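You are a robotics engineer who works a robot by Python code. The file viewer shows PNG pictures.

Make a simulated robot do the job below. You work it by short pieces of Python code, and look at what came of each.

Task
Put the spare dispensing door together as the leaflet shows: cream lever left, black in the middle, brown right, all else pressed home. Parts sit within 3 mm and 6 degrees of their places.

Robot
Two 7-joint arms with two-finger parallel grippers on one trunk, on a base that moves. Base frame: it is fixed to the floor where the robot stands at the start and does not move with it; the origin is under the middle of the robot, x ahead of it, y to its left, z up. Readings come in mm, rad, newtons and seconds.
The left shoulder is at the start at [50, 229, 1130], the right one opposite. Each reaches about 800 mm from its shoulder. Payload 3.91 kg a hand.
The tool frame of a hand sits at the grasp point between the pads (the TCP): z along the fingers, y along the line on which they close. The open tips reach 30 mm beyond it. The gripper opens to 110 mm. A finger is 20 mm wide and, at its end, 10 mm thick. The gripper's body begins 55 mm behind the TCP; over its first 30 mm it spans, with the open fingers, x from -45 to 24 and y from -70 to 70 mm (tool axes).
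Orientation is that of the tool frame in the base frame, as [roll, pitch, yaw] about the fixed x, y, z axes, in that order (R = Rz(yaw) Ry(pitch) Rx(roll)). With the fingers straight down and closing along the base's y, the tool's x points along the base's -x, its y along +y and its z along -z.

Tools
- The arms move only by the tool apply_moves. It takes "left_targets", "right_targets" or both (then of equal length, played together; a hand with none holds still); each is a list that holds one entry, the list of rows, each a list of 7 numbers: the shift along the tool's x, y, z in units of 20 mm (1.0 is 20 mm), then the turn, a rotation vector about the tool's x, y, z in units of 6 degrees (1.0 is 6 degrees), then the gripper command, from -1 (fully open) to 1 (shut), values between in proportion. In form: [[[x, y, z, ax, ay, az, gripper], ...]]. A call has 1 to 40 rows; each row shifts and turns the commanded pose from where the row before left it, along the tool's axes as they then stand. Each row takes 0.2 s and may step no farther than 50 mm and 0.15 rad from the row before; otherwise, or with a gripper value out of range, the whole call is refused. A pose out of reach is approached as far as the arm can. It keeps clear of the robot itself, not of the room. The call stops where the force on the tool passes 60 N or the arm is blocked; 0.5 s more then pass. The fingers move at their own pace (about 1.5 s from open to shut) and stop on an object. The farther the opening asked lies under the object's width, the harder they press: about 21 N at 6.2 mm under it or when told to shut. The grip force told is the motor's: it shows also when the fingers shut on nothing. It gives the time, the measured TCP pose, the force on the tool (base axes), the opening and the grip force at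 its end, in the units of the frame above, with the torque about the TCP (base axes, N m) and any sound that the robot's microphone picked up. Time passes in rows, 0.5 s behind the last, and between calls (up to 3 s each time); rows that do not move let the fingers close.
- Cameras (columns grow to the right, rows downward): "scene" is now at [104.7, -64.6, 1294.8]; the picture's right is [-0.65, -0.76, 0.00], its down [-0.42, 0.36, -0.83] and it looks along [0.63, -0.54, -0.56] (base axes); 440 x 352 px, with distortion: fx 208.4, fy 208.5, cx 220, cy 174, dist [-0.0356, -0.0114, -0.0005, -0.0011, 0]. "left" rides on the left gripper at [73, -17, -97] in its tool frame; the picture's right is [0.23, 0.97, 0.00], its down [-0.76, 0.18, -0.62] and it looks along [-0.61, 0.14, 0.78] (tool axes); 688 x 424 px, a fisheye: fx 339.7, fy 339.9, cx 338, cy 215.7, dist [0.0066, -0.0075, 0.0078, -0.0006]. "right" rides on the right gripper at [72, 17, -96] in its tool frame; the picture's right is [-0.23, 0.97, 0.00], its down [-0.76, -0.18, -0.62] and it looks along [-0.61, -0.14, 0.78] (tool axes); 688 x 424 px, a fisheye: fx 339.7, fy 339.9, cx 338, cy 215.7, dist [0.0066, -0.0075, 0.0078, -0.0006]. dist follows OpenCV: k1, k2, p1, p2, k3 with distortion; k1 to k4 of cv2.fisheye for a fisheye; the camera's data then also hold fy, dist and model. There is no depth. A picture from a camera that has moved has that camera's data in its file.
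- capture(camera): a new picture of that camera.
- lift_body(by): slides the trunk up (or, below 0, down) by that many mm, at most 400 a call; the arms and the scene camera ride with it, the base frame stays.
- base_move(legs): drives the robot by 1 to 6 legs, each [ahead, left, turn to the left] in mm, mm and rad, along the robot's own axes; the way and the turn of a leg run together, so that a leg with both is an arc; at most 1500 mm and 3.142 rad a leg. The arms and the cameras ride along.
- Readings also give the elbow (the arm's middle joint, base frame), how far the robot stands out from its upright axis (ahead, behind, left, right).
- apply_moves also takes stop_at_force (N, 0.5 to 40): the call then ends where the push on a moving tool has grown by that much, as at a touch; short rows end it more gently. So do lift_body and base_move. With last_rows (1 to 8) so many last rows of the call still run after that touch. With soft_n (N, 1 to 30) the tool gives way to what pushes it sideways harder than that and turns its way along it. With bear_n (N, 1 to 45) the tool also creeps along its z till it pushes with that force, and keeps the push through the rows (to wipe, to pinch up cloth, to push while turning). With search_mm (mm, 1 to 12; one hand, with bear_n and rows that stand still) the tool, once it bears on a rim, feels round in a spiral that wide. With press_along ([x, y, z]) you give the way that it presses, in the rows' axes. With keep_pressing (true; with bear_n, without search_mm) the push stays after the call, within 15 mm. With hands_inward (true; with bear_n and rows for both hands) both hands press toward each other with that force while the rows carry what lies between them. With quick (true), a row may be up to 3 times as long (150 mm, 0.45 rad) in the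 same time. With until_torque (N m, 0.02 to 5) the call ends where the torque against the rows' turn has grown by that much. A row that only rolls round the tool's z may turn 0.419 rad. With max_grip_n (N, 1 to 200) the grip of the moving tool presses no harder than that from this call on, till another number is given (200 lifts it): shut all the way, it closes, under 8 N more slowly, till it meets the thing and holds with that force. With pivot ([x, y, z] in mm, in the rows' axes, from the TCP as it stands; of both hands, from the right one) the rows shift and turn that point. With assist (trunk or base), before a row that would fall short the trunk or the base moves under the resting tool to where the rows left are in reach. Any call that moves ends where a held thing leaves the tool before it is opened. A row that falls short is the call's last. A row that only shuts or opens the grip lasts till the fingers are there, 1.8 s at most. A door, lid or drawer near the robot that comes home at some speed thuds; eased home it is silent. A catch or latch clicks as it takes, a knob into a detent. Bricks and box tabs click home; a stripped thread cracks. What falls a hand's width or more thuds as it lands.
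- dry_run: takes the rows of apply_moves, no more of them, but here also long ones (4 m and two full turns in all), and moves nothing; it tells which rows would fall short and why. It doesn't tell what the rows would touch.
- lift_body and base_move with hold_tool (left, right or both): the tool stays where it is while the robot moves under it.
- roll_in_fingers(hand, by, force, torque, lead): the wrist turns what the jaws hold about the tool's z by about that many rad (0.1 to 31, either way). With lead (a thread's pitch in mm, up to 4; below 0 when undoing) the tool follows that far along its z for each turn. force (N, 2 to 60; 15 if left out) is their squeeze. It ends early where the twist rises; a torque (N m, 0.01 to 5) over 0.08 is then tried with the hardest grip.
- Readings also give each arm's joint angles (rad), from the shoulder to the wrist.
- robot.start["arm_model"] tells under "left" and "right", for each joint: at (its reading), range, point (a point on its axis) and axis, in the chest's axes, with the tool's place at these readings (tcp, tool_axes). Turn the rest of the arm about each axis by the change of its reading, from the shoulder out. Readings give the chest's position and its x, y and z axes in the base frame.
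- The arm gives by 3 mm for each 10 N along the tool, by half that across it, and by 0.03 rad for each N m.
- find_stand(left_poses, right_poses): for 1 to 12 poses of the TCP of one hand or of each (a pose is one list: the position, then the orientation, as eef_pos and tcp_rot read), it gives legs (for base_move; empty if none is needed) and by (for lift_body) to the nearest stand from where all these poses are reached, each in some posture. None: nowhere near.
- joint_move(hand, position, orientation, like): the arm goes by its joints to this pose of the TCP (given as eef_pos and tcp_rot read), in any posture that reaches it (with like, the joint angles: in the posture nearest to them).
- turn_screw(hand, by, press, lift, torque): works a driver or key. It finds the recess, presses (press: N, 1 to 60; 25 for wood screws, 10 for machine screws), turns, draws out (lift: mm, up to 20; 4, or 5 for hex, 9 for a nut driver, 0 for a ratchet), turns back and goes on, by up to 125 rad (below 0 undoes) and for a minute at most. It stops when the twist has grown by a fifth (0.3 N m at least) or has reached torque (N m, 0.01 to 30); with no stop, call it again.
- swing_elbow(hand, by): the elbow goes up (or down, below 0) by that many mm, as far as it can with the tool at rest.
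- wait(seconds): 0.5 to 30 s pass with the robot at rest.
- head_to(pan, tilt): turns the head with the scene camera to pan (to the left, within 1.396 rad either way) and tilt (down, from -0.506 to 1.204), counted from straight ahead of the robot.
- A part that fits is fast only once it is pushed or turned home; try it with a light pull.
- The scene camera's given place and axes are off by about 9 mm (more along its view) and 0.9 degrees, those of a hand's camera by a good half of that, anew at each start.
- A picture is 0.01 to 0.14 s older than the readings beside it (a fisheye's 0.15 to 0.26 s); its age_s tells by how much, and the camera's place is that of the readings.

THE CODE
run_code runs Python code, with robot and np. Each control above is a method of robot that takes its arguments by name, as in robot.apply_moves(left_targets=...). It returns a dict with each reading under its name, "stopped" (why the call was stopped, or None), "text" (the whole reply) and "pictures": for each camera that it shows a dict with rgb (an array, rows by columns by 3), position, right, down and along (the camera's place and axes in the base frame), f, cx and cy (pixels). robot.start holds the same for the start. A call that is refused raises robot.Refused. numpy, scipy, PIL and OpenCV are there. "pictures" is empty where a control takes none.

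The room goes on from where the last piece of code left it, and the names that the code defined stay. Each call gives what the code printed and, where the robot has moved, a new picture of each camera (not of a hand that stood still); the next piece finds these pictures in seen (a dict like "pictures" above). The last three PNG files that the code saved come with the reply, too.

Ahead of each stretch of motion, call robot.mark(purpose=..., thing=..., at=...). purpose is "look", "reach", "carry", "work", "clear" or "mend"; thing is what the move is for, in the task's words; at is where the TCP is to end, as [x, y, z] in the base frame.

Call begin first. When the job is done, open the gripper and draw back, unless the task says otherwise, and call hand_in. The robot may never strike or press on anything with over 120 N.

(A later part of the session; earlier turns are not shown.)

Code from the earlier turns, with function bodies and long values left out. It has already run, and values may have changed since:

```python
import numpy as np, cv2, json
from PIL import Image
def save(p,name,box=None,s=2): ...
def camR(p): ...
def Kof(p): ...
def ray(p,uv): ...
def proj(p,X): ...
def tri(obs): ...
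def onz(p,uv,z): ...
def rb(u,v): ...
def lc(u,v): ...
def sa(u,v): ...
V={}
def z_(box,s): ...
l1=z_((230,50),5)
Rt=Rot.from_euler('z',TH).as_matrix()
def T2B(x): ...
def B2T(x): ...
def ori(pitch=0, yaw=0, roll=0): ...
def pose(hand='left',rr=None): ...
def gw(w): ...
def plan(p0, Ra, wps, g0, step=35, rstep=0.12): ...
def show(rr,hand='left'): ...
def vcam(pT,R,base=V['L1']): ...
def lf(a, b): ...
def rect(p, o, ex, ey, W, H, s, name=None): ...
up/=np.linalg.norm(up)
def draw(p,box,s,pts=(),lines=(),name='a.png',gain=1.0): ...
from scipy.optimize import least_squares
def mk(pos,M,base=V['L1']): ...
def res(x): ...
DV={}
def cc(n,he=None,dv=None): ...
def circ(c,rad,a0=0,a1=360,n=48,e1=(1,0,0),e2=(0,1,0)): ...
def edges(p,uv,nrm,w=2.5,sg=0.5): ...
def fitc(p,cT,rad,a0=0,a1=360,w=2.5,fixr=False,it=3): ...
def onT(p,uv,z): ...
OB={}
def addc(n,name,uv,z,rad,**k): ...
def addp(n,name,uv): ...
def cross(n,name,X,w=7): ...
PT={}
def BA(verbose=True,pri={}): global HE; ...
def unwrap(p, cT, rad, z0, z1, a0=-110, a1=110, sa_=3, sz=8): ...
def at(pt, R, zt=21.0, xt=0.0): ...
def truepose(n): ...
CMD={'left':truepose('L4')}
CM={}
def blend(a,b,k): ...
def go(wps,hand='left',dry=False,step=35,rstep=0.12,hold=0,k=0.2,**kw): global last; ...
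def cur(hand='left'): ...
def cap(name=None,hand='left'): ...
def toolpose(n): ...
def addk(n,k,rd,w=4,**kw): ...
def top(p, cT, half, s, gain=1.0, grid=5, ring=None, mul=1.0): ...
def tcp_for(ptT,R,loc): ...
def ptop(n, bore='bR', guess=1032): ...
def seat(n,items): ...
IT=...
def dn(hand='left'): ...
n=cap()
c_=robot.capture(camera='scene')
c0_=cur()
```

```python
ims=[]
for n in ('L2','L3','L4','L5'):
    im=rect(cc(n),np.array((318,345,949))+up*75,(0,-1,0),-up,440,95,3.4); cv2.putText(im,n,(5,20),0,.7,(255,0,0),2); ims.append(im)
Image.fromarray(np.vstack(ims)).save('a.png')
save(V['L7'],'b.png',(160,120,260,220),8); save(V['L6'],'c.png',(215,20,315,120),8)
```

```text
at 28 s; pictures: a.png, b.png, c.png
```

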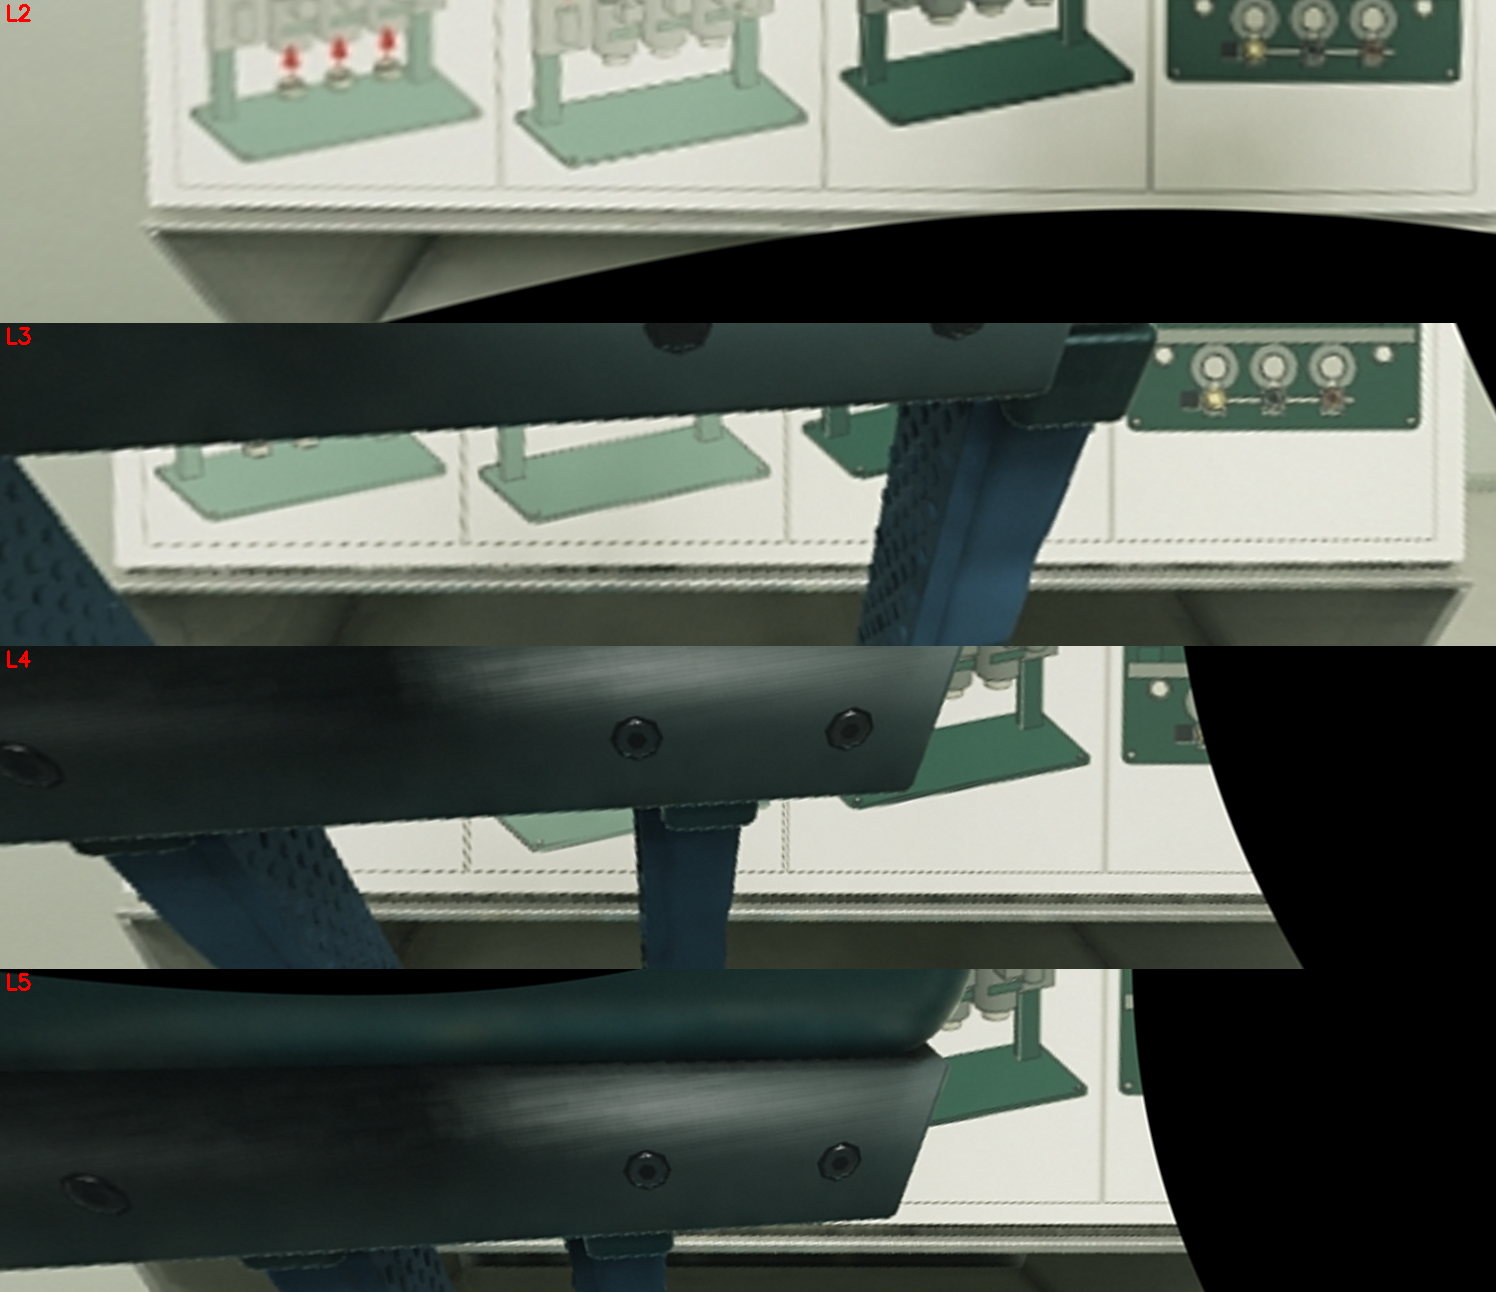

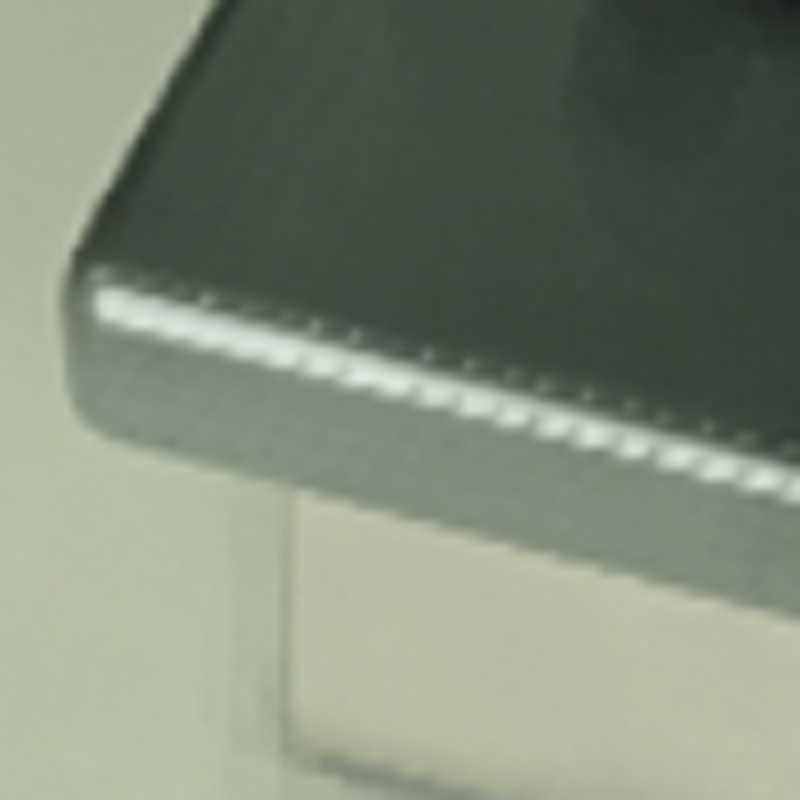

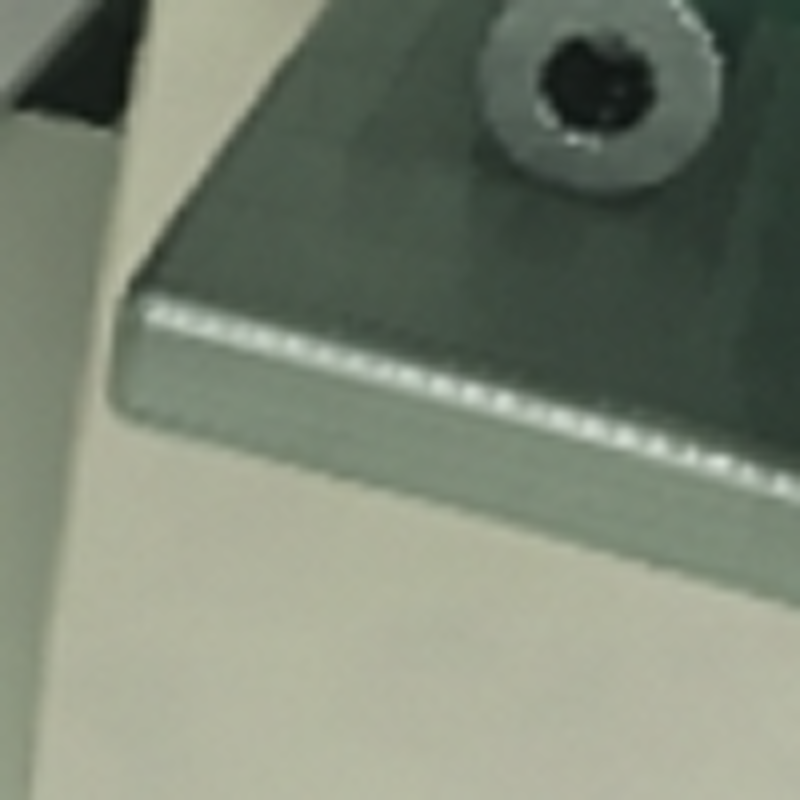

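```python
def lfuv(n,x,y):
    k={'L2':0,'L3':1,'L4':2,'L5':3}[n]; y=y-323*k
    X=np.array((318,345,949))+up*75+np.array((0,-1,0))*(x+.5)/3.4-up*(y+.5)/3.4
    return proj(cc(n),T2B(X))
for nm,o in dict(g1={'L2':(499,187),'L3':(464,543),'L4':(467,871)},g2={'L2':(824,188),'L3':(787,541),'L4':(785,871)},g3={'L2':(1150,190),'L3':(1111,540),'L4':(1105,872),'L5':(1103,1202)},
   g4={'L2':(1132,74),'L4':(1089,758),'L5':(1086,1089)},g5={'L2':(1203,7),'L3':(1163,355),'L4':(1159,688)},g6={'L2':(1423,7),'L3':(1383,354)},g7={'L2':(806,116),'L3':(769,467)}).items():
    for n,xy in o.items(): addp(n,nm,lfuv(n,*xy))
addp('L7','plc',z_((160,120),8)(97,300)); addp('L6','plc',z_((215,20),8)(147,312)); addp('L1','plc',l1(30,463))
BA(False)
for k in ['g%d'%i for i in range(1,8)]+['plc','bR','bM','bL','P1','P3','M_rl_ro','M_holeRo']: print(k,PT[k],{v:(proj(cc(v),T2B(PT[k]))-OB[k][v]).round(1).tolist() for v in OB[k]})
```

```text
HE [-2.23 -5.94  1.95  0.1   0.14  0.41] sd [0.47 0.38 0.73 0.07 0.11 0.07] cost 108.7
g1 [335.69 213.07 948.83] {'L2': [0.1, -0.3], 'L3': [0.1, 0.7], 'L4': [-0.1, -0.2]}
g2 [335.55 111.09 948.82] {'L2': [-0.0, -0.2], 'L3': [0.0, 0.3], 'L4': [-0.0, -0.1]}
g3 [334.46   9.06 949.19] {'L2': [-0.1, -0.3], 'L3': [-0.1, -0.1], 'L4': [-0.1, 0.2], 'L5': [0.3, 0.0]}
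g4 [352.74  14.51 980.52] {'L2': [-0.2, -0.3], 'L4': [0.1, 0.2], 'L5': [-0.0, 0.0]}
g5 [363.    -7.08 999.78] {'L2': [0.3, 0.4], 'L3': [-0.3, -0.2], 'L4': [0.1, -0.1]}
g6 [ 362.24  -75.19 1000.18] {'L2': [0.1, 0.2], 'L3': [-0.1, -0.2]}
g7 [346.93 116.58 968.92] {'L2': [0.1, 0.2], 'L3': [-0.0, -0.1]}
plc [ 177.5  -304.38 1016.21] {'L7': [0.1, 0.1], 'L6': [0.0, -0.2], 'L1': [-0.3, 0.2]}
bR [ 149.48 -222.64 1000.77] {'L1': [0.0, -0.1], 'L6': [-0.0, 0.1]}
bM [ 150.88 -162.18  998.42] {'L1': [0.1, -0.1], 'L6': [0.1, -0.0], 'L7': [-0.1, -0.2], 'L8': [-0.0, 0.1], 'L9': [0.0, 0.1]}
bL [ 151.21 -102.08  998.5 ] {'L1': [0.1, -0.2], 'L6': [0.1, -0.0], 'L7': [-0.2, -0.0], 'L8': [-0.2, 0.0], 'L9': [0.2, 0.0]}
P1 [267.54 104.13 930.86] {'L3': [0.1, 0.0], 'L0': [0.2, -0.1], 'L4': [0.1, -0.1], 'L5': [-0.1, 0.1], 'L6': [-0.1, -0.0]}
P3 [267.95 244.44 930.96] {'L3': [-0.0, 0.1], 'L1': [-0.3, 0.0], 'L4': [0.1, -0.2], 'L5': [-0.0, 0.1]}
M_rl_ro [ 127.12 -175.28 1021.59] {'L6': [-0.3, 0.1], 'L7': [0.2, -0.1]}
M_holeRo [ 116.74 -174.66 1009.32] {'L6': [0.2, -0.1], 'L7': [-0.1, 0.1]}
at 28 s; pictures: none, as the robot has not moved
```

```python
c0_=cur(); o1=ori(15,60); g=at((267.6,104.3,922.5),o1)
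robot.mark(purpose="clear",thing="first piston",at=T2B(c0_+[0,0,50]).round().tolist())
rr=go([(c0_+[0,0,3],None,gw(36)),(c0_+[0,0,6],None,gw(40),1.5),(c0_+[-2,0,50],None,gw(48),22)],k=.5)
robot.mark(purpose="reach",thing="second piston",at=T2B(g).round().tolist())
rr=go([((165,-90,1092),ori(15,25),gw(50),42),((225,40,1070),ori(15,48),None,42),(g+[-4,-4,55],o1,None,35),(g+[0,0,32],o1,None,20)],hold=1)
n=cap(); ls=[addk(n,k,12.6,w=5) for k in ('P1',)]; draw(cc(n),(160,0,560,260),3.5,lines=ls);
```

```text
t 29.2 stop: None | T [ 142.83 -223.54 1071.6 ] z [0.256, 0.03, -0.966] y [-0.118, 0.993, -0.001] | F(T) [-0.4   0.54 -0.5 ] M [0.02 0.01 0.  ] w 48.3 gf 0.0
   > left joints allow a turn about the tool's z of: [1.222, -4.887]
   err [  0.42  -0.8  -11.7 ] [ 0.14  0.71 -0.17] q [1.993, 0.012, -1.721, 1.319, -1.382, 1.496, -1.752] 6 rows
t 32.3 stop: None | T [264.78 102.76 970.6 ] z [0.127, 0.23, -0.965] y [-0.867, 0.499, 0.004] | F(T) [ 0.38  0.68 -0.3 ] M [0.   0.   0.03] w 50.3 gf 0.0
   > left joints allow a turn about the tool's z of: [1.396, -4.538]
   err [-0.1   3.17 -4.18] [0.34 0.1  0.09] q [1.812, 0.489, -1.965, 1.108, -1.52, 1.436, -1.515] 14 rows
L10 tool [264.62 101.36 972.3 ] cmd [264.86 100.23 973.95]
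L10 P1 [268.76 105.23 930.86] 12.89 0.13
at 32 s; pictures: scene, left, a.png
```

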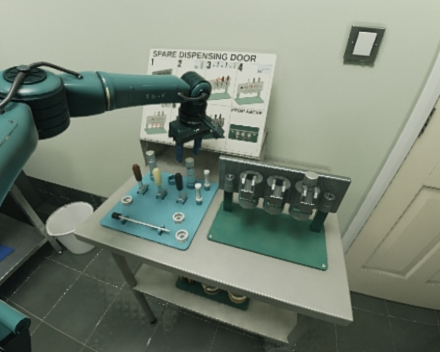

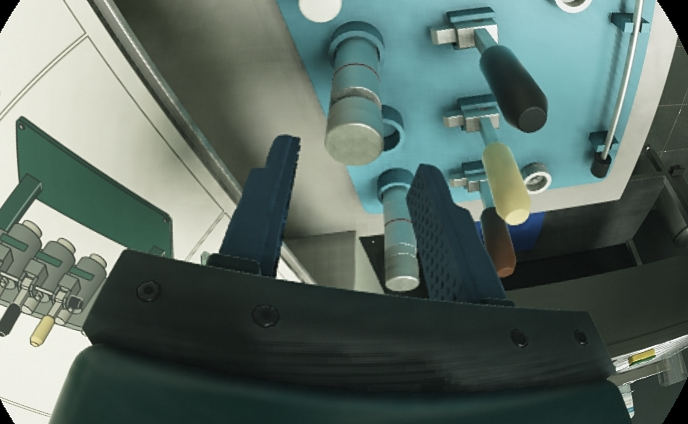

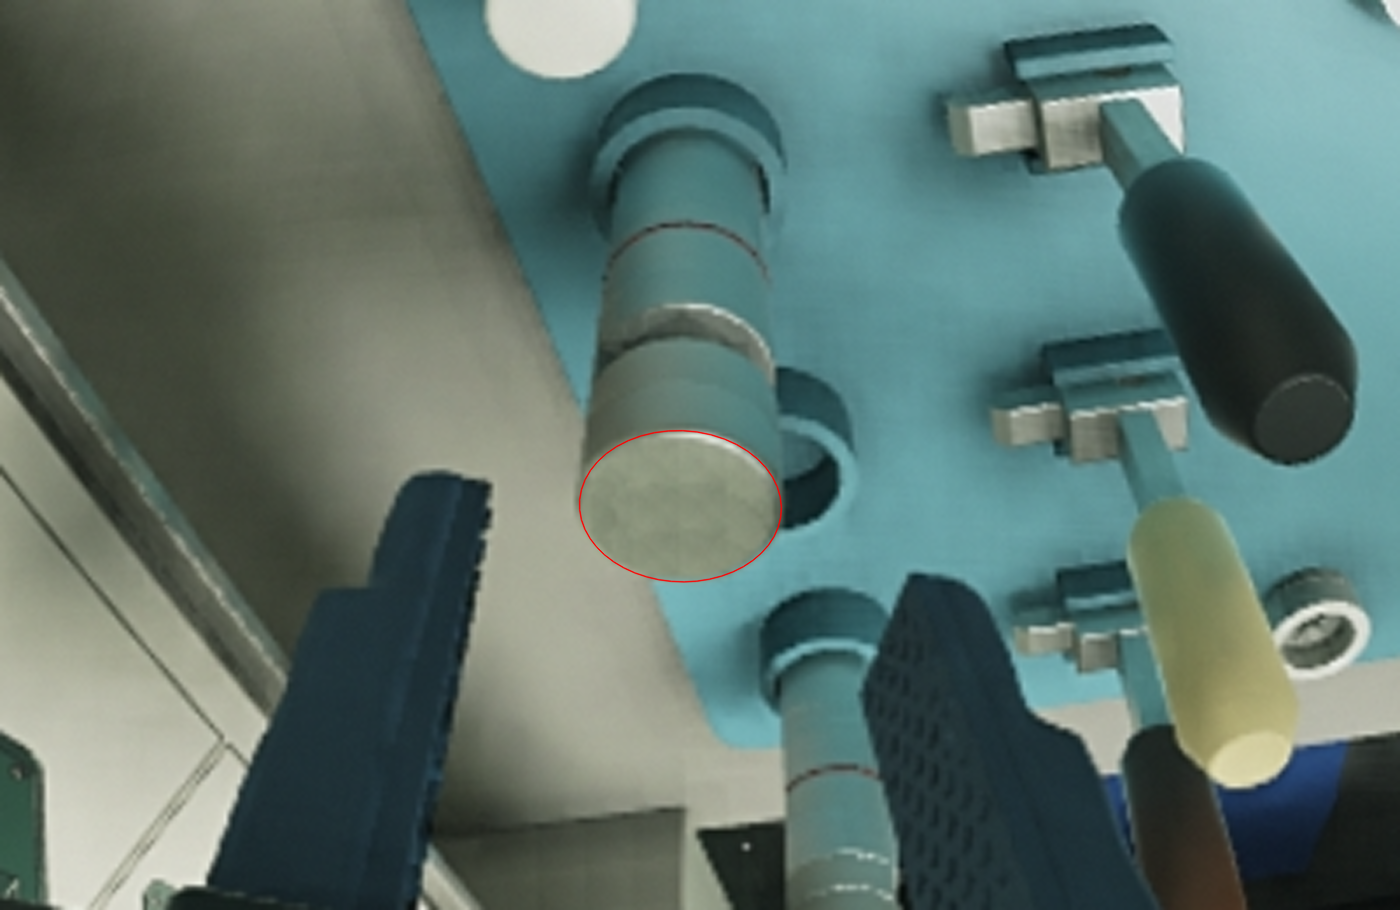

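```python
del CM['L10']
ls=[addk('L10',k,rd,w=w) for k,rd,w in (('P1',12.6,4),('P3',12.6,4),('cream',7.1,4),('black',7.1,4),('cap3',15.6,2.5))]
ls.append(addk('L10','plugB',9,a0=-20,a1=170))
BA(False)
for k in ('P1','P3','cream','black','brown','cap3','plugB'): print(k,PT[k],{v:(proj(cc(v),T2B(PT[k]))-OB[k][v]).round(1).tolist() for v in OB[k]})
print(DV['L10'],B2T(truepose('L10')[0]))
draw(cc('L10'),(270,0,570,300),4,lines=ls,name='b.png')
Image.fromarray(unwrap(cc('L10'),PT['P1'],12.6,890,935,a0=-180,a1=40,sa_=4,sz=10)).save('a.png')
save(V['L10']['rgb'][::-1,::-1],'c.png',(560,50,688,240),6)
```

```text
L10 P1 [268.03 105.06 930.86] 12.72 0.13
L10 P3 [269.04 247.33 930.96] 13.29 0.17
L10 cream [188.97 177.6  931.57] 7.58 0.08
L10 black [188.01 106.69 930.63] 7.22 0.08
L10 cap3 [134.32 259.6  839.97] 13.47 0.35
L10 plugB [267.72  49.28 897.36] 9.11 0.05
HE [-2.07 -5.96  1.96  0.11  0.08  0.39] sd [0.39 0.35 0.63 0.07 0.1  0.07] cost 129.2
P1 [267.73 103.97 930.83] {'L3': [-0.0, 0.1], 'L0': [0.2, -0.2], 'L4': [0.1, 0.0], 'L5': [-0.1, -0.0], 'L6': [-0.3, -0.2], 'L10': [0.1, 0.1]}
P3 [268.38 244.81 930.78] {'L3': [0.1, 0.2], 'L1': [-0.4, 0.2], 'L4': [0.1, -0.1], 'L5': [-0.1, 0.1], 'L10': [0.3, -0.2]}
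cream [189.56 174.89 931.86] {'L3': [-0.2, 0.1], 'L1': [-0.1, -0.2], 'L0': [0.1, 0.1], 'L5': [0.0, 0.1], 'L6': [0.4, -0.0], 'L10': [0.1, -0.1]}
black [189.08 104.41 931.51] {'L3': [0.1, -0.1], 'L1': [0.1, 0.5], 'L0': [-0.2, 0.2], 'L6': [0.3, 0.3], 'L10': [-0.0, -0.2]}
brown [189.77 244.8  932.31] {'L3': [-0.2, -0.1], 'L1': [0.6, 0.2], 'L0': [0.1, 0.3], 'L4': [0.0, 0.1], 'L5': [0.0, -0.1]}
cap3 [134.26 260.37 838.53] {'L1': [-0.7, -0.7], 'L0': [-0.1, -0.3], 'L10': [-0.2, 0.6]}
plugB [267.38  48.5  898.75] {'L3': [0.6, 0.2], 'L0': [-0.1, -0.2], 'L4': [-0.2, -0.1], 'L5': [-0.1, -0.1], 'L10': [-0.1, 0.1]}
[ 0.02 -0.06 -1.33  0.01 -0.04  0.06] [264.4  102.44 969.31]
at 32 s; pictures: b.png, a.png, c.png
```

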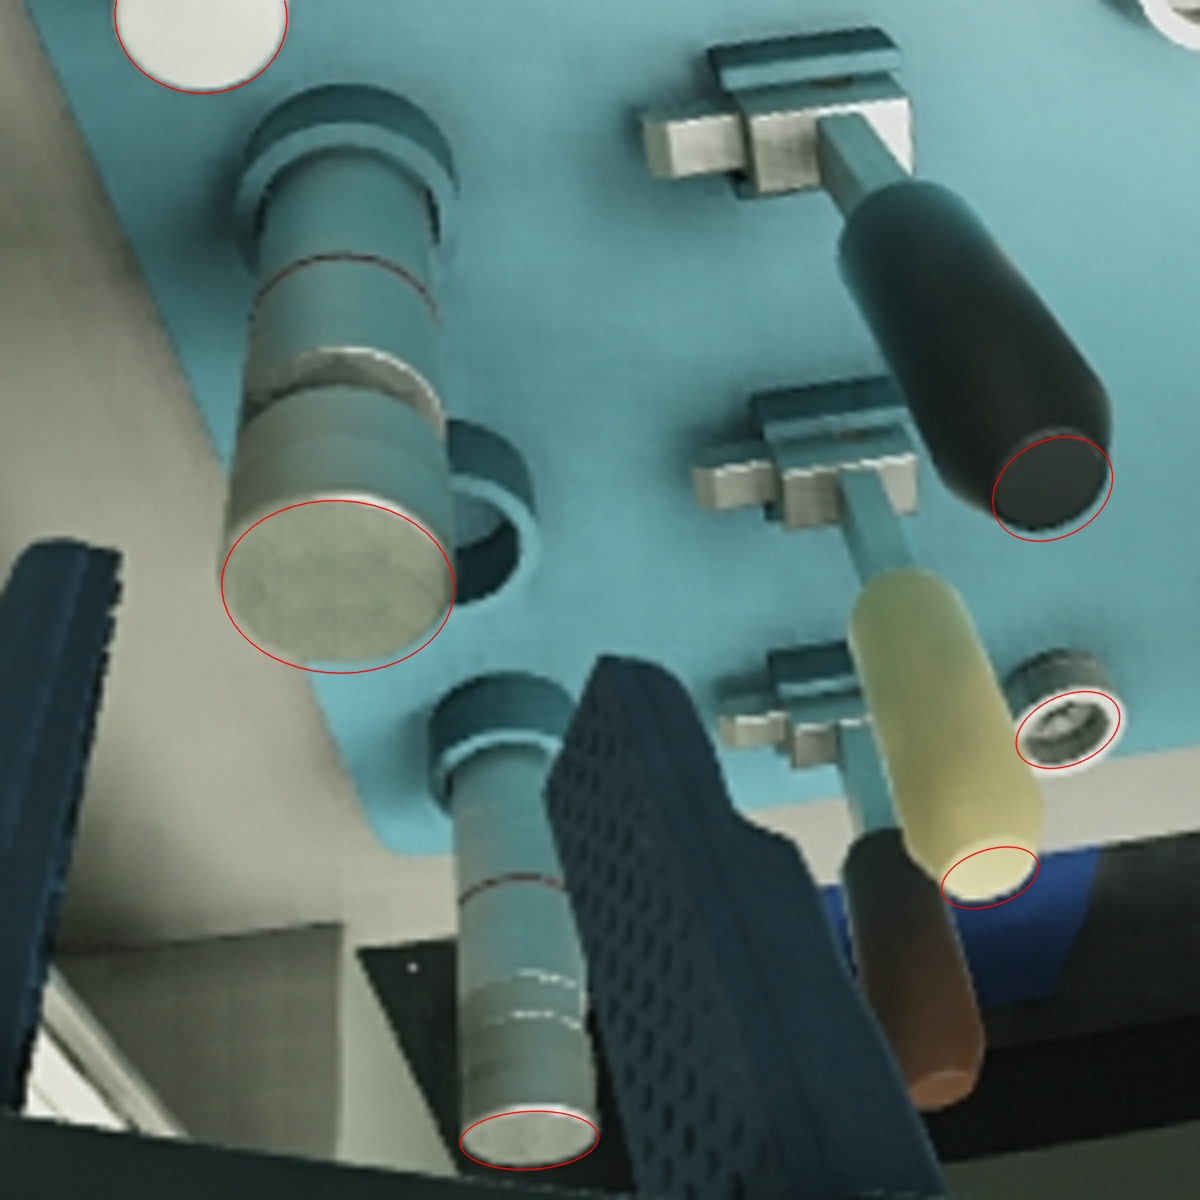

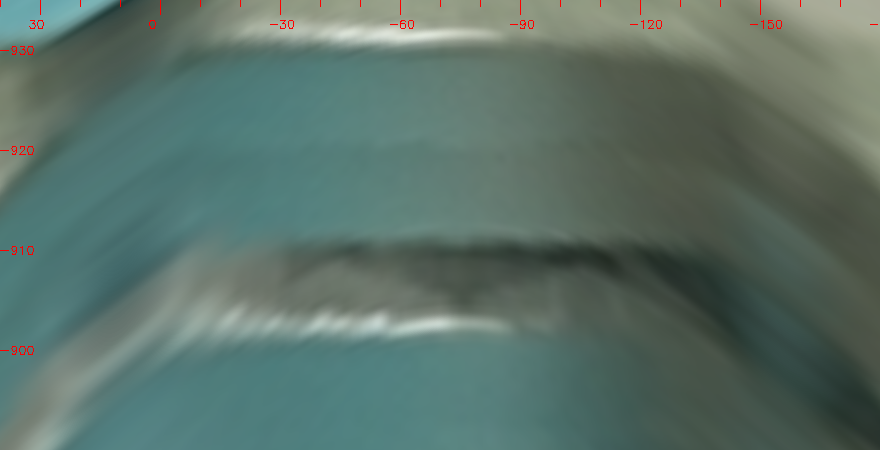

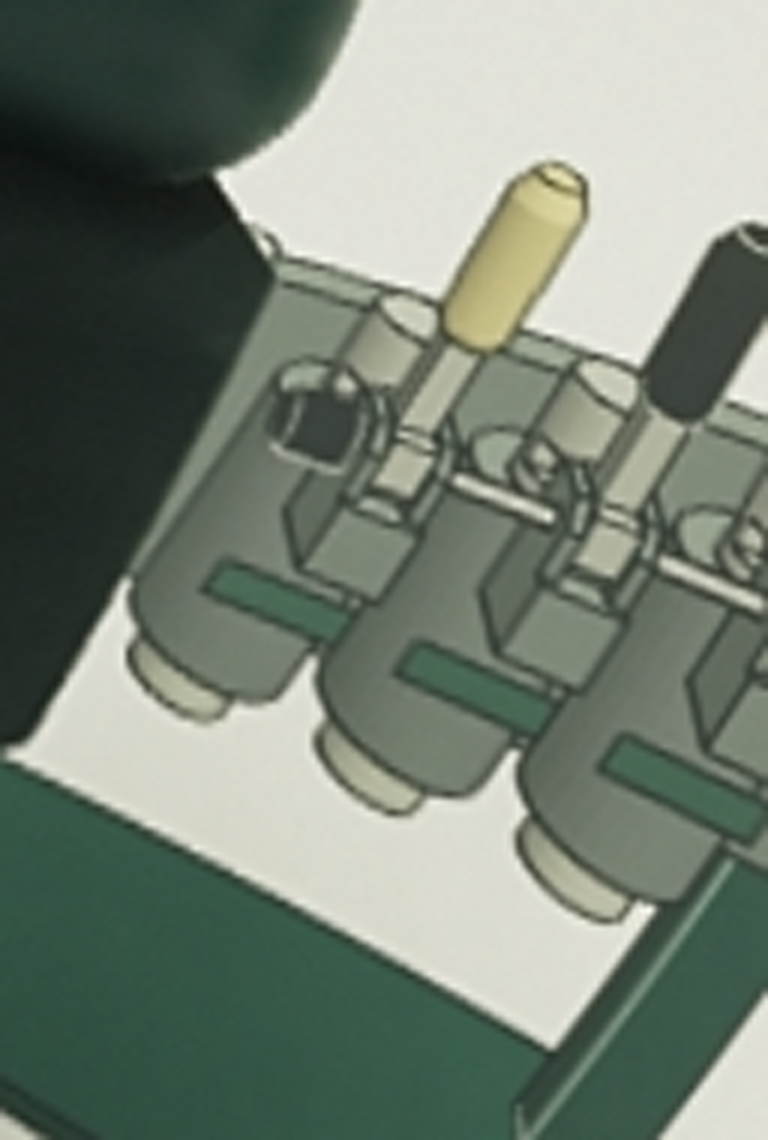

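```python
del OB['cap3']['L10']; BA(False)
CMD['left']=truepose('L10')
g=at((PT['P1'][0],PT['P1'][1],922.7),o1)
robot.mark(purpose="reach",thing="second piston",at=T2B(g).round().tolist())
rr=go([(g,o1,gw(42),12),(g,o1,1.0)])
n=cap(); ls=[addk(n,k,rd,w=w) for k,rd,w in (('P3',12.6,3),('cream',7.1,4),('black',7.1,4),('plugB',9,4))]
BA(False); print(DV[n])
p=cc(n); c,rd,e=fitc(p,PT['P1'],12.6,w=4); print(c,rd,e); ls.append(T2B(circ(c,rd)))
pt,Rr=truepose(n); IH=dict(top=Rr.T@(T2B(c)-pt),ax=Rr.T@np.array([0,0,-1.])); print(IH)
draw(p,(270,0,620,330),4,lines=ls,name='b.png')
Image.fromarray(unwrap(p,c,12.6,890,935,a0=-180,a1=40,sa_=4,sz=10)).save('a.png')
```

```text
HE [-2.2  -5.98  1.72  0.07  0.18  0.41] sd [0.4  0.35 0.63 0.07 0.1  0.07] cost 118.0
t 33.9 stop: None | T [264.02  97.44 943.3 ] z [0.129, 0.221, -0.967] y [-0.867, 0.498, -0.002] | F(T) [0.13 0.94 0.8 ] M [ 0.04 -0.01 -0.02] w 25.6 gf 20.6
   > left joints allow a turn about the tool's z of: [1.396, -4.538]
   err [-0.9  -1.86  0.32] [-0.18  0.    0.11] q [1.766, 0.483, -1.97, 1.112, -1.539, 1.391, -1.491] 4 rows
L11 tool [264.18  98.37 943.11] cmd [264.74  98.93 943.05]
L11 P3 [267.57 243.11 930.76] 12.57 0.44
L11 cream [188.39 175.81 931.99] 7.47 0.08
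L11 black [187.8  105.45 931.64] 7.19 0.06
L11 plugB [266.48  48.95 898.52] 8.94 0.05
HE [-1.92 -6.05  1.45  0.08  0.15  0.39] sd [0.38 0.36 0.63 0.07 0.09 0.07] cost 124.6
[ 0.48 -0.43 -0.02  0.05 -0.05  0.02]
[267.44 103.88 931.07] 12.489409454971407 0.17570038499517898
{'top': array([-3.1 ,  0.57, 13.28]), 'ax': array([0.26, 0.  , 0.97])}
at 34 s; pictures: scene, left, b.png, a.png
```

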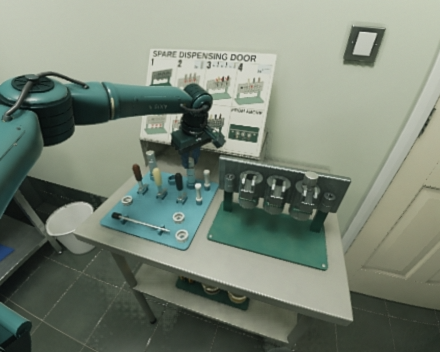

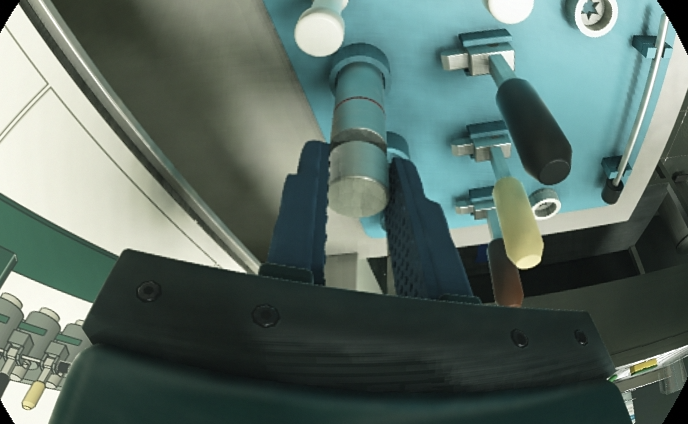

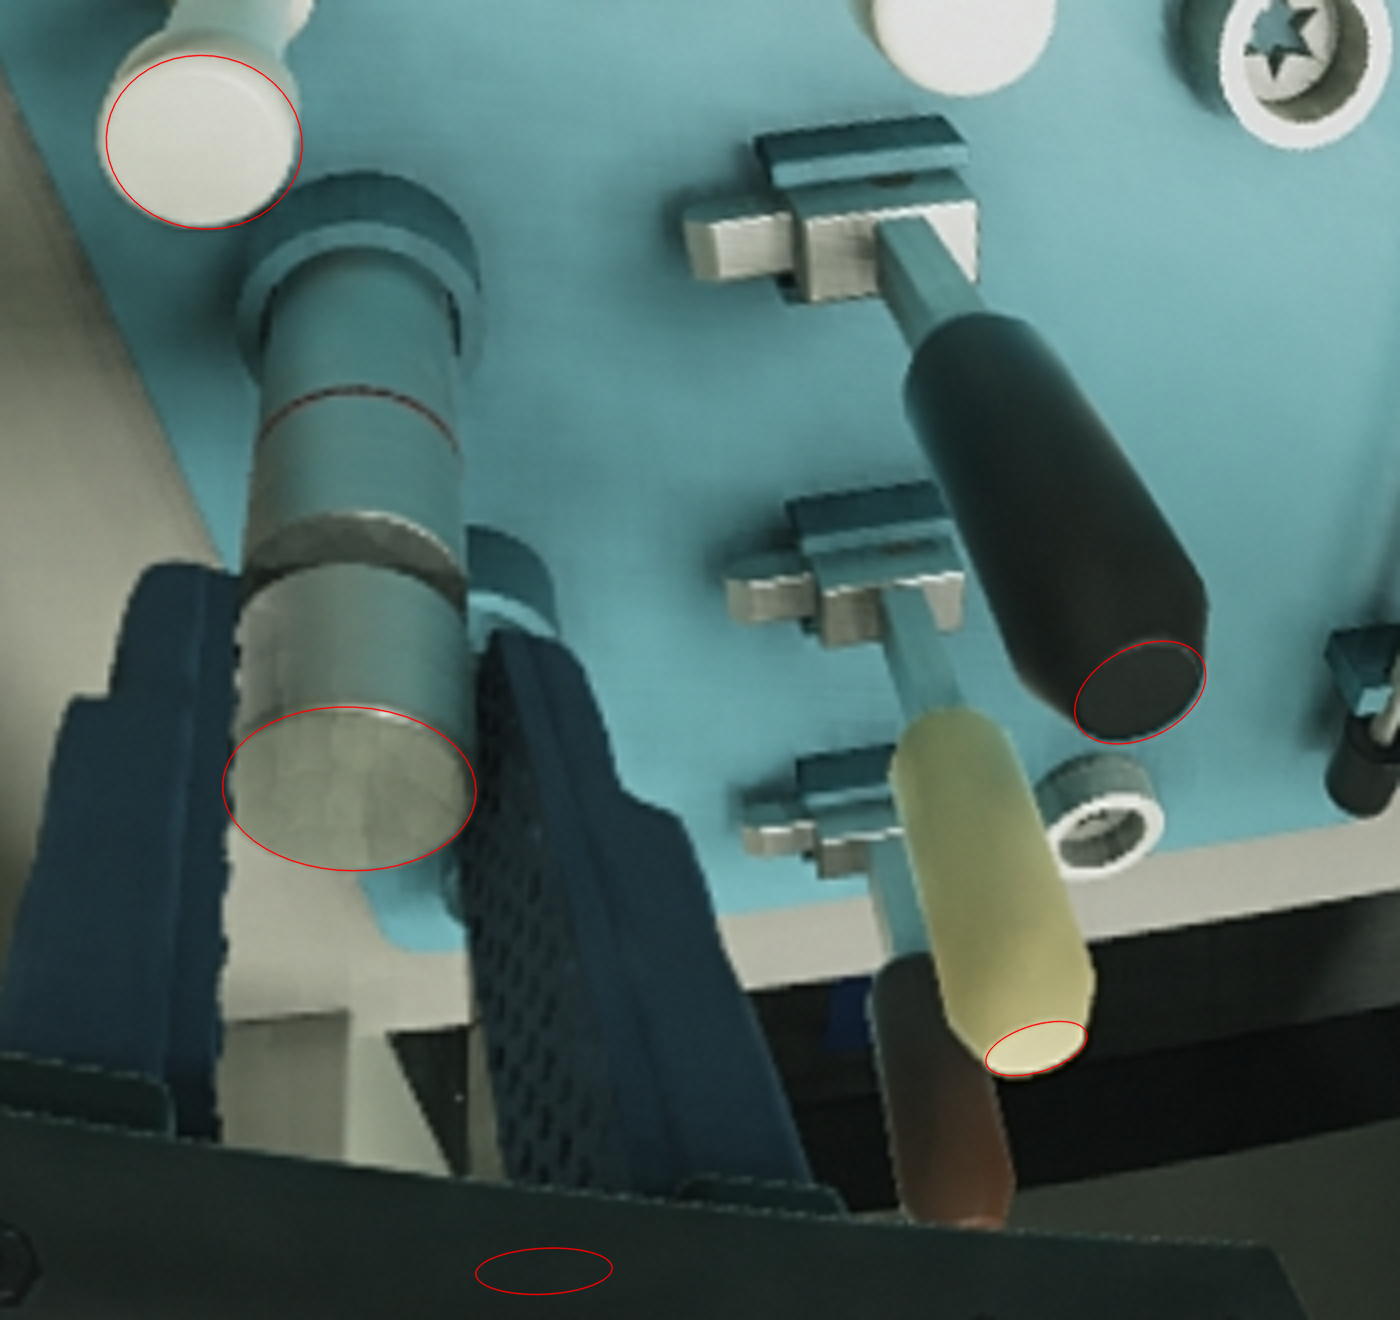

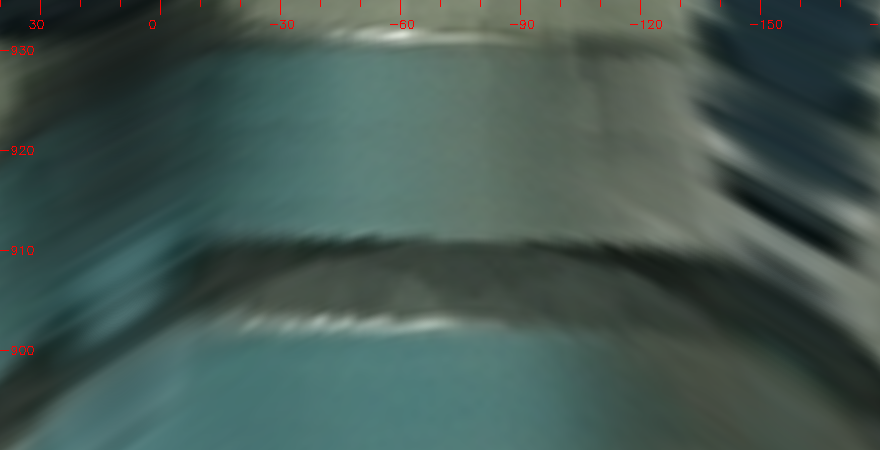

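```python
del OB['P3']['L11']; BA(False)
Image.fromarray(np.hstack([top(cc('L11'),(c[0],c[1],902.6),16,15,ring=12.6,mul=1.9),top(cc('L10'),(PT['P1'][0],PT['P1'][1],902.6),16,15,ring=12.6,mul=1.6),top(cc('L4'),(PT['P2'][0],PT['P2'][1],902.6),16,15,ring=12.6,mul=1.6)])).save('a.png')
def crop(n,box,s,mul=1.): return cv2.resize(np.clip(V[n]['rgb'][box[1]:box[3],box[0]:box[2]]*mul,0,255).astype(np.uint8),None,fx=s,fy=s,interpolation=cv2.INTER_CUBIC)
Image.fromarray(np.vstack([np.hstack([crop('L11',(320,118,400,165),9,1.7),crop('L5',(320,120,400,167),9,1.7)]),np.hstack([crop('L6',(320,120,400,167),9,2),crop('L7',(320,120,400,167),9,2)])])).save('b.png')
for n in ('L11','L5'): print(B2T(cc(n)['position']))
```

```text
HE [-2.04 -6.09  1.43  0.06  0.19  0.41] sd [0.38 0.36 0.63 0.07 0.09 0.07] cost 119.9
[ 238.57    5.67 1017.1 ]
[ 172.23  136.64 1015.41]
at 34 s; pictures: a.png, b.png
```

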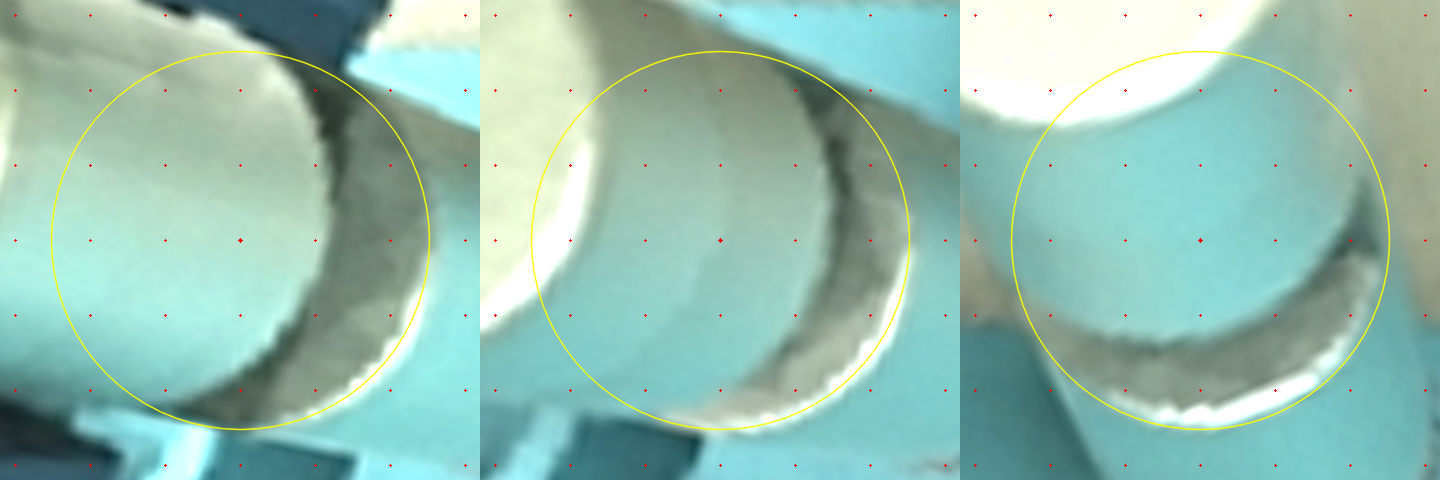

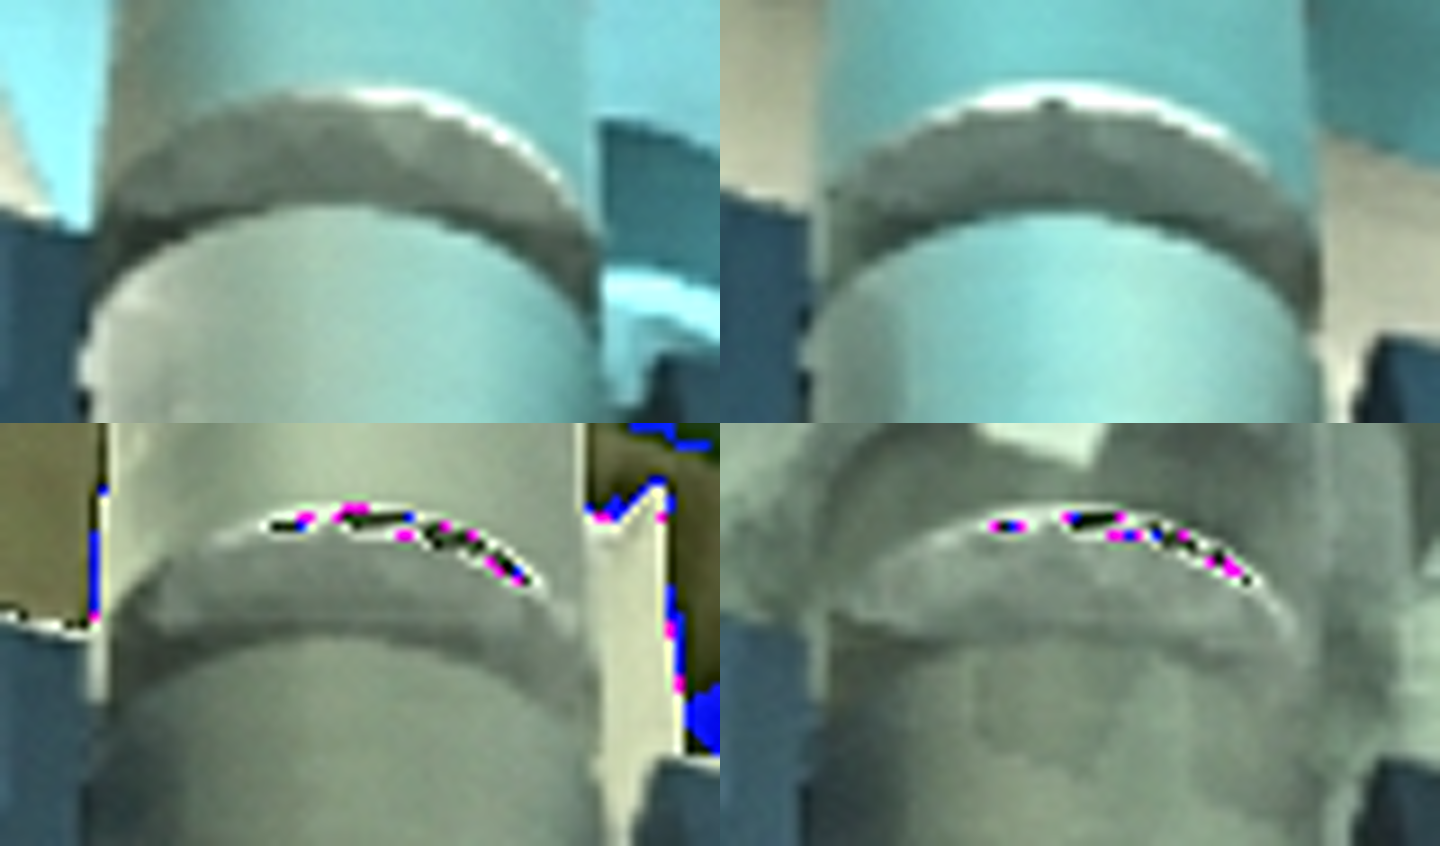

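```python
def crop(n,box,s,mul=1.): return cv2.resize(np.clip(V[n]['rgb'][box[1]:box[3],box[0]:box[2]].astype(float)*mul,0,255).astype(np.uint8),None,fx=s,fy=s,interpolation=cv2.INTER_CUBIC)
pt,Rr=truepose('L11'); CMD['left']=blend(CMD['left'],(pt,Rr),.5)
c0_=cur(); oM=ori(15,-6); h=tcp_for((PT['bM'][0],PT['bM'][1],1116),oM,IH['top'])
wps=[(c0_+[0,0,24],o1,None,12),(c0_+[-5,0,125],ori(15,55),None,35),((195,40,1150),ori(15,32),None,40),((150,-60,1165),ori(15,10),None,40),(h+[0,5,30],oM,None,35),(h,oM,None,15)]
robot.mark(purpose="carry",thing="second piston to the middle barrel",at=T2B(h).round().tolist())
rr=go(wps,hold=1)
n=cap(); save(V[n],'a.png',(200,0,560,230),4)
```

```text
t 38.1 stop: None | T [ 144.85 -163.71 1126.  ] z [0.257, -0.028, -0.966] y [0.106, 0.994, -0.0] | F(T) [-0.28  0.97 -4.5 ] M [-0.01  0.03 -0.03] w 25.6 gf 20.8
   > left joints allow a turn about the tool's z of: [0.873, -5.585]
   err [ 0.89 -1.67 -2.02] [-0.02  0.05 -0.06] q [2.065, 0.213, -1.66, 1.424, -1.326, 1.539, -2.054] 20 rows
L12 tool [ 144.73 -163.48 1126.64] cmd [ 143.96 -162.04 1128.02]
at 38 s; pictures: scene, left, a.png
```

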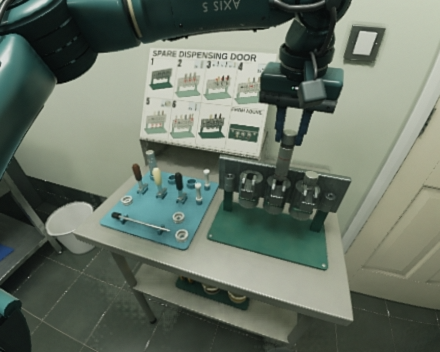

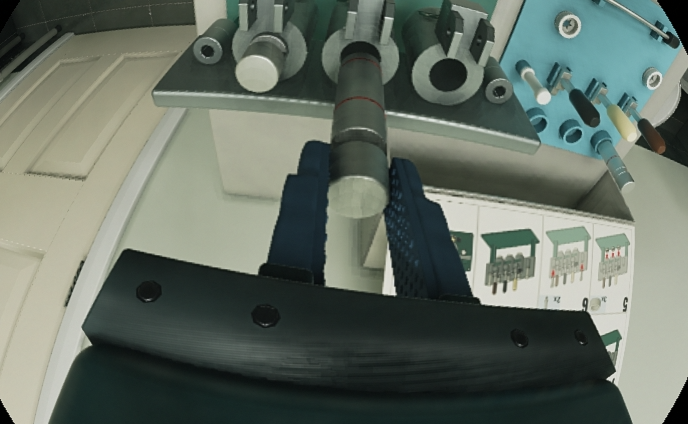

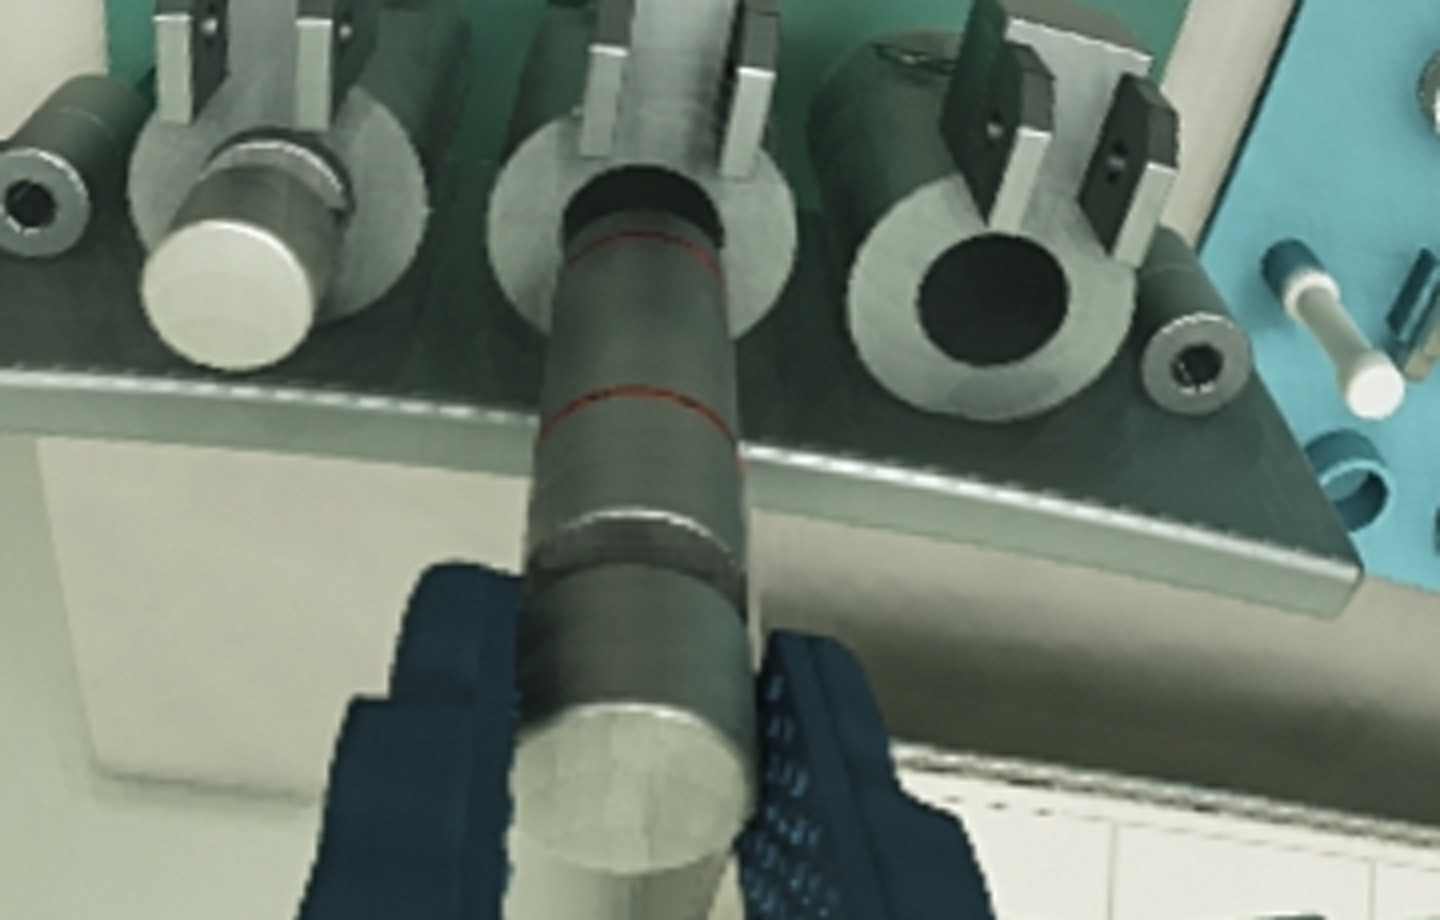

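```python
PT['bR']=np.array([150.5,-222.2,998.5])
ls=[addk('L12',k,rd,**kw) for k,rd,kw in (('bL',13.08,{}),('bM',24.9,dict(a0=60,a1=135)),('hR',11.5,{}),('hL',11.5,{}),('cap2',15.7,dict(w=2)),('plugF',9,dict(w=2)),('P3',12.6,dict(w=2)))]
del OB['bM']['L12']
ls.append(addc('L12','pR',z_((200,0),4)(228,293),1032,12.6))
addp('L12','plc',(153.6,92.5)); del OB['plc']['L12']
BA(False); print(DV['L12'])
p=cc('L12'); print('bM',fitc(p,PT['bM'],13.08,a0=110,a1=250,fixr=True),PT['bM'],PT['bL'])
print('bR',fitc(p,(150.5,-222.2,998.5),24.9,a0=20,a1=130,fixr=True),fitc(p,(150.5,-222.2,998.5),24.9,a0=230,a1=300,fixr=True))
for z in (1031,1032,1033): print(onT(p,OB['pR']['L12'],z))
pt,Rr=truepose('L12'); tp=B2T(pt+Rr@IH['top']); ax=Rt.T@Rr@IH['ax']; print('top',tp,ax)
c_=fitc(p,tp,12.55,w=3); print('top fit',c_)
for d_,rd in ((51.5,12.7),(93,12.7)): ls.append(T2B(circ(tp+d_*ax,rd,90,270)))
draw(p,(200,0,560,230),4,lines=ls,name='b.png')
cR=onT(p,OB['pR']['L12'],1032.3); print(np.degrees(np.arctan2(B2T(p['position'])[1]-cR[1],cR[0]-B2T(p['position'])[0])))
Image.fromarray(np.hstack([unwrap(p,cR,12.6,995,1035,a0=-50,a1=130,sa_=4,sz=12),top(p,(cR[0],cR[1],1003.9),16,15,ring=12.6,mul=1.3)])).save('a.png')
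Image.fromarray(crop('L12',(230,20,300,95),14,1.3)).save('c.png')
```

```text
L12 bL [ 149.43 -104.42  999.09] 13.06 0.05
L12 bM [ 149.15 -163.84  998.97] 24.79 0.05
L12 hR [ 159.81 -273.53  981.56] 11.46 0.12
L12 hL [162.07 -53.04 979.1 ] 11.64 0.12
L12 cap2 [119.15  77.54 840.34] 15.56 0.06
L12 plugF [194.75  46.31 900.34] 8.9 0.12
L12 P3 [265.65 240.76 931.08] 12.32 0.18
L12 pR [ 149.02 -223.02 1032.  ] 12.56 0.08
HE [-1.87 -6.03  1.21  0.06  0.19  0.42] sd [0.39 0.37 0.64 0.06 0.09 0.07] cost 132.2
[ 0.14  0.92  2.42  0.01 -0.   -0.03]
bM (array([ 150.15, -162.73,  998.73]), 13.08, 0.06584316252031108) [ 150.33 -162.19  998.73] [ 150.51 -102.36  999.1 ]
bR (array([ 150.07, -222.7 ,  998.5 ]), 24.9, 0.0647716496403588) (array([ 150.17, -223.26,  998.5 ]), 24.9, 0.07121131397493774)
[ 150.85 -223.01 1031.  ]
[ 150.26 -222.74 1032.  ]
[ 149.68 -222.46 1033.  ]
top [ 151.13 -162.65 1117.03] [-0.  0. -1.]
top fit (array([ 151.03, -162.48, 1117.03]), np.float64(12.549848426954021), 0.2568838627900652)
24.83372263317704
at 38 s; pictures: b.png, a.png, c.png
```

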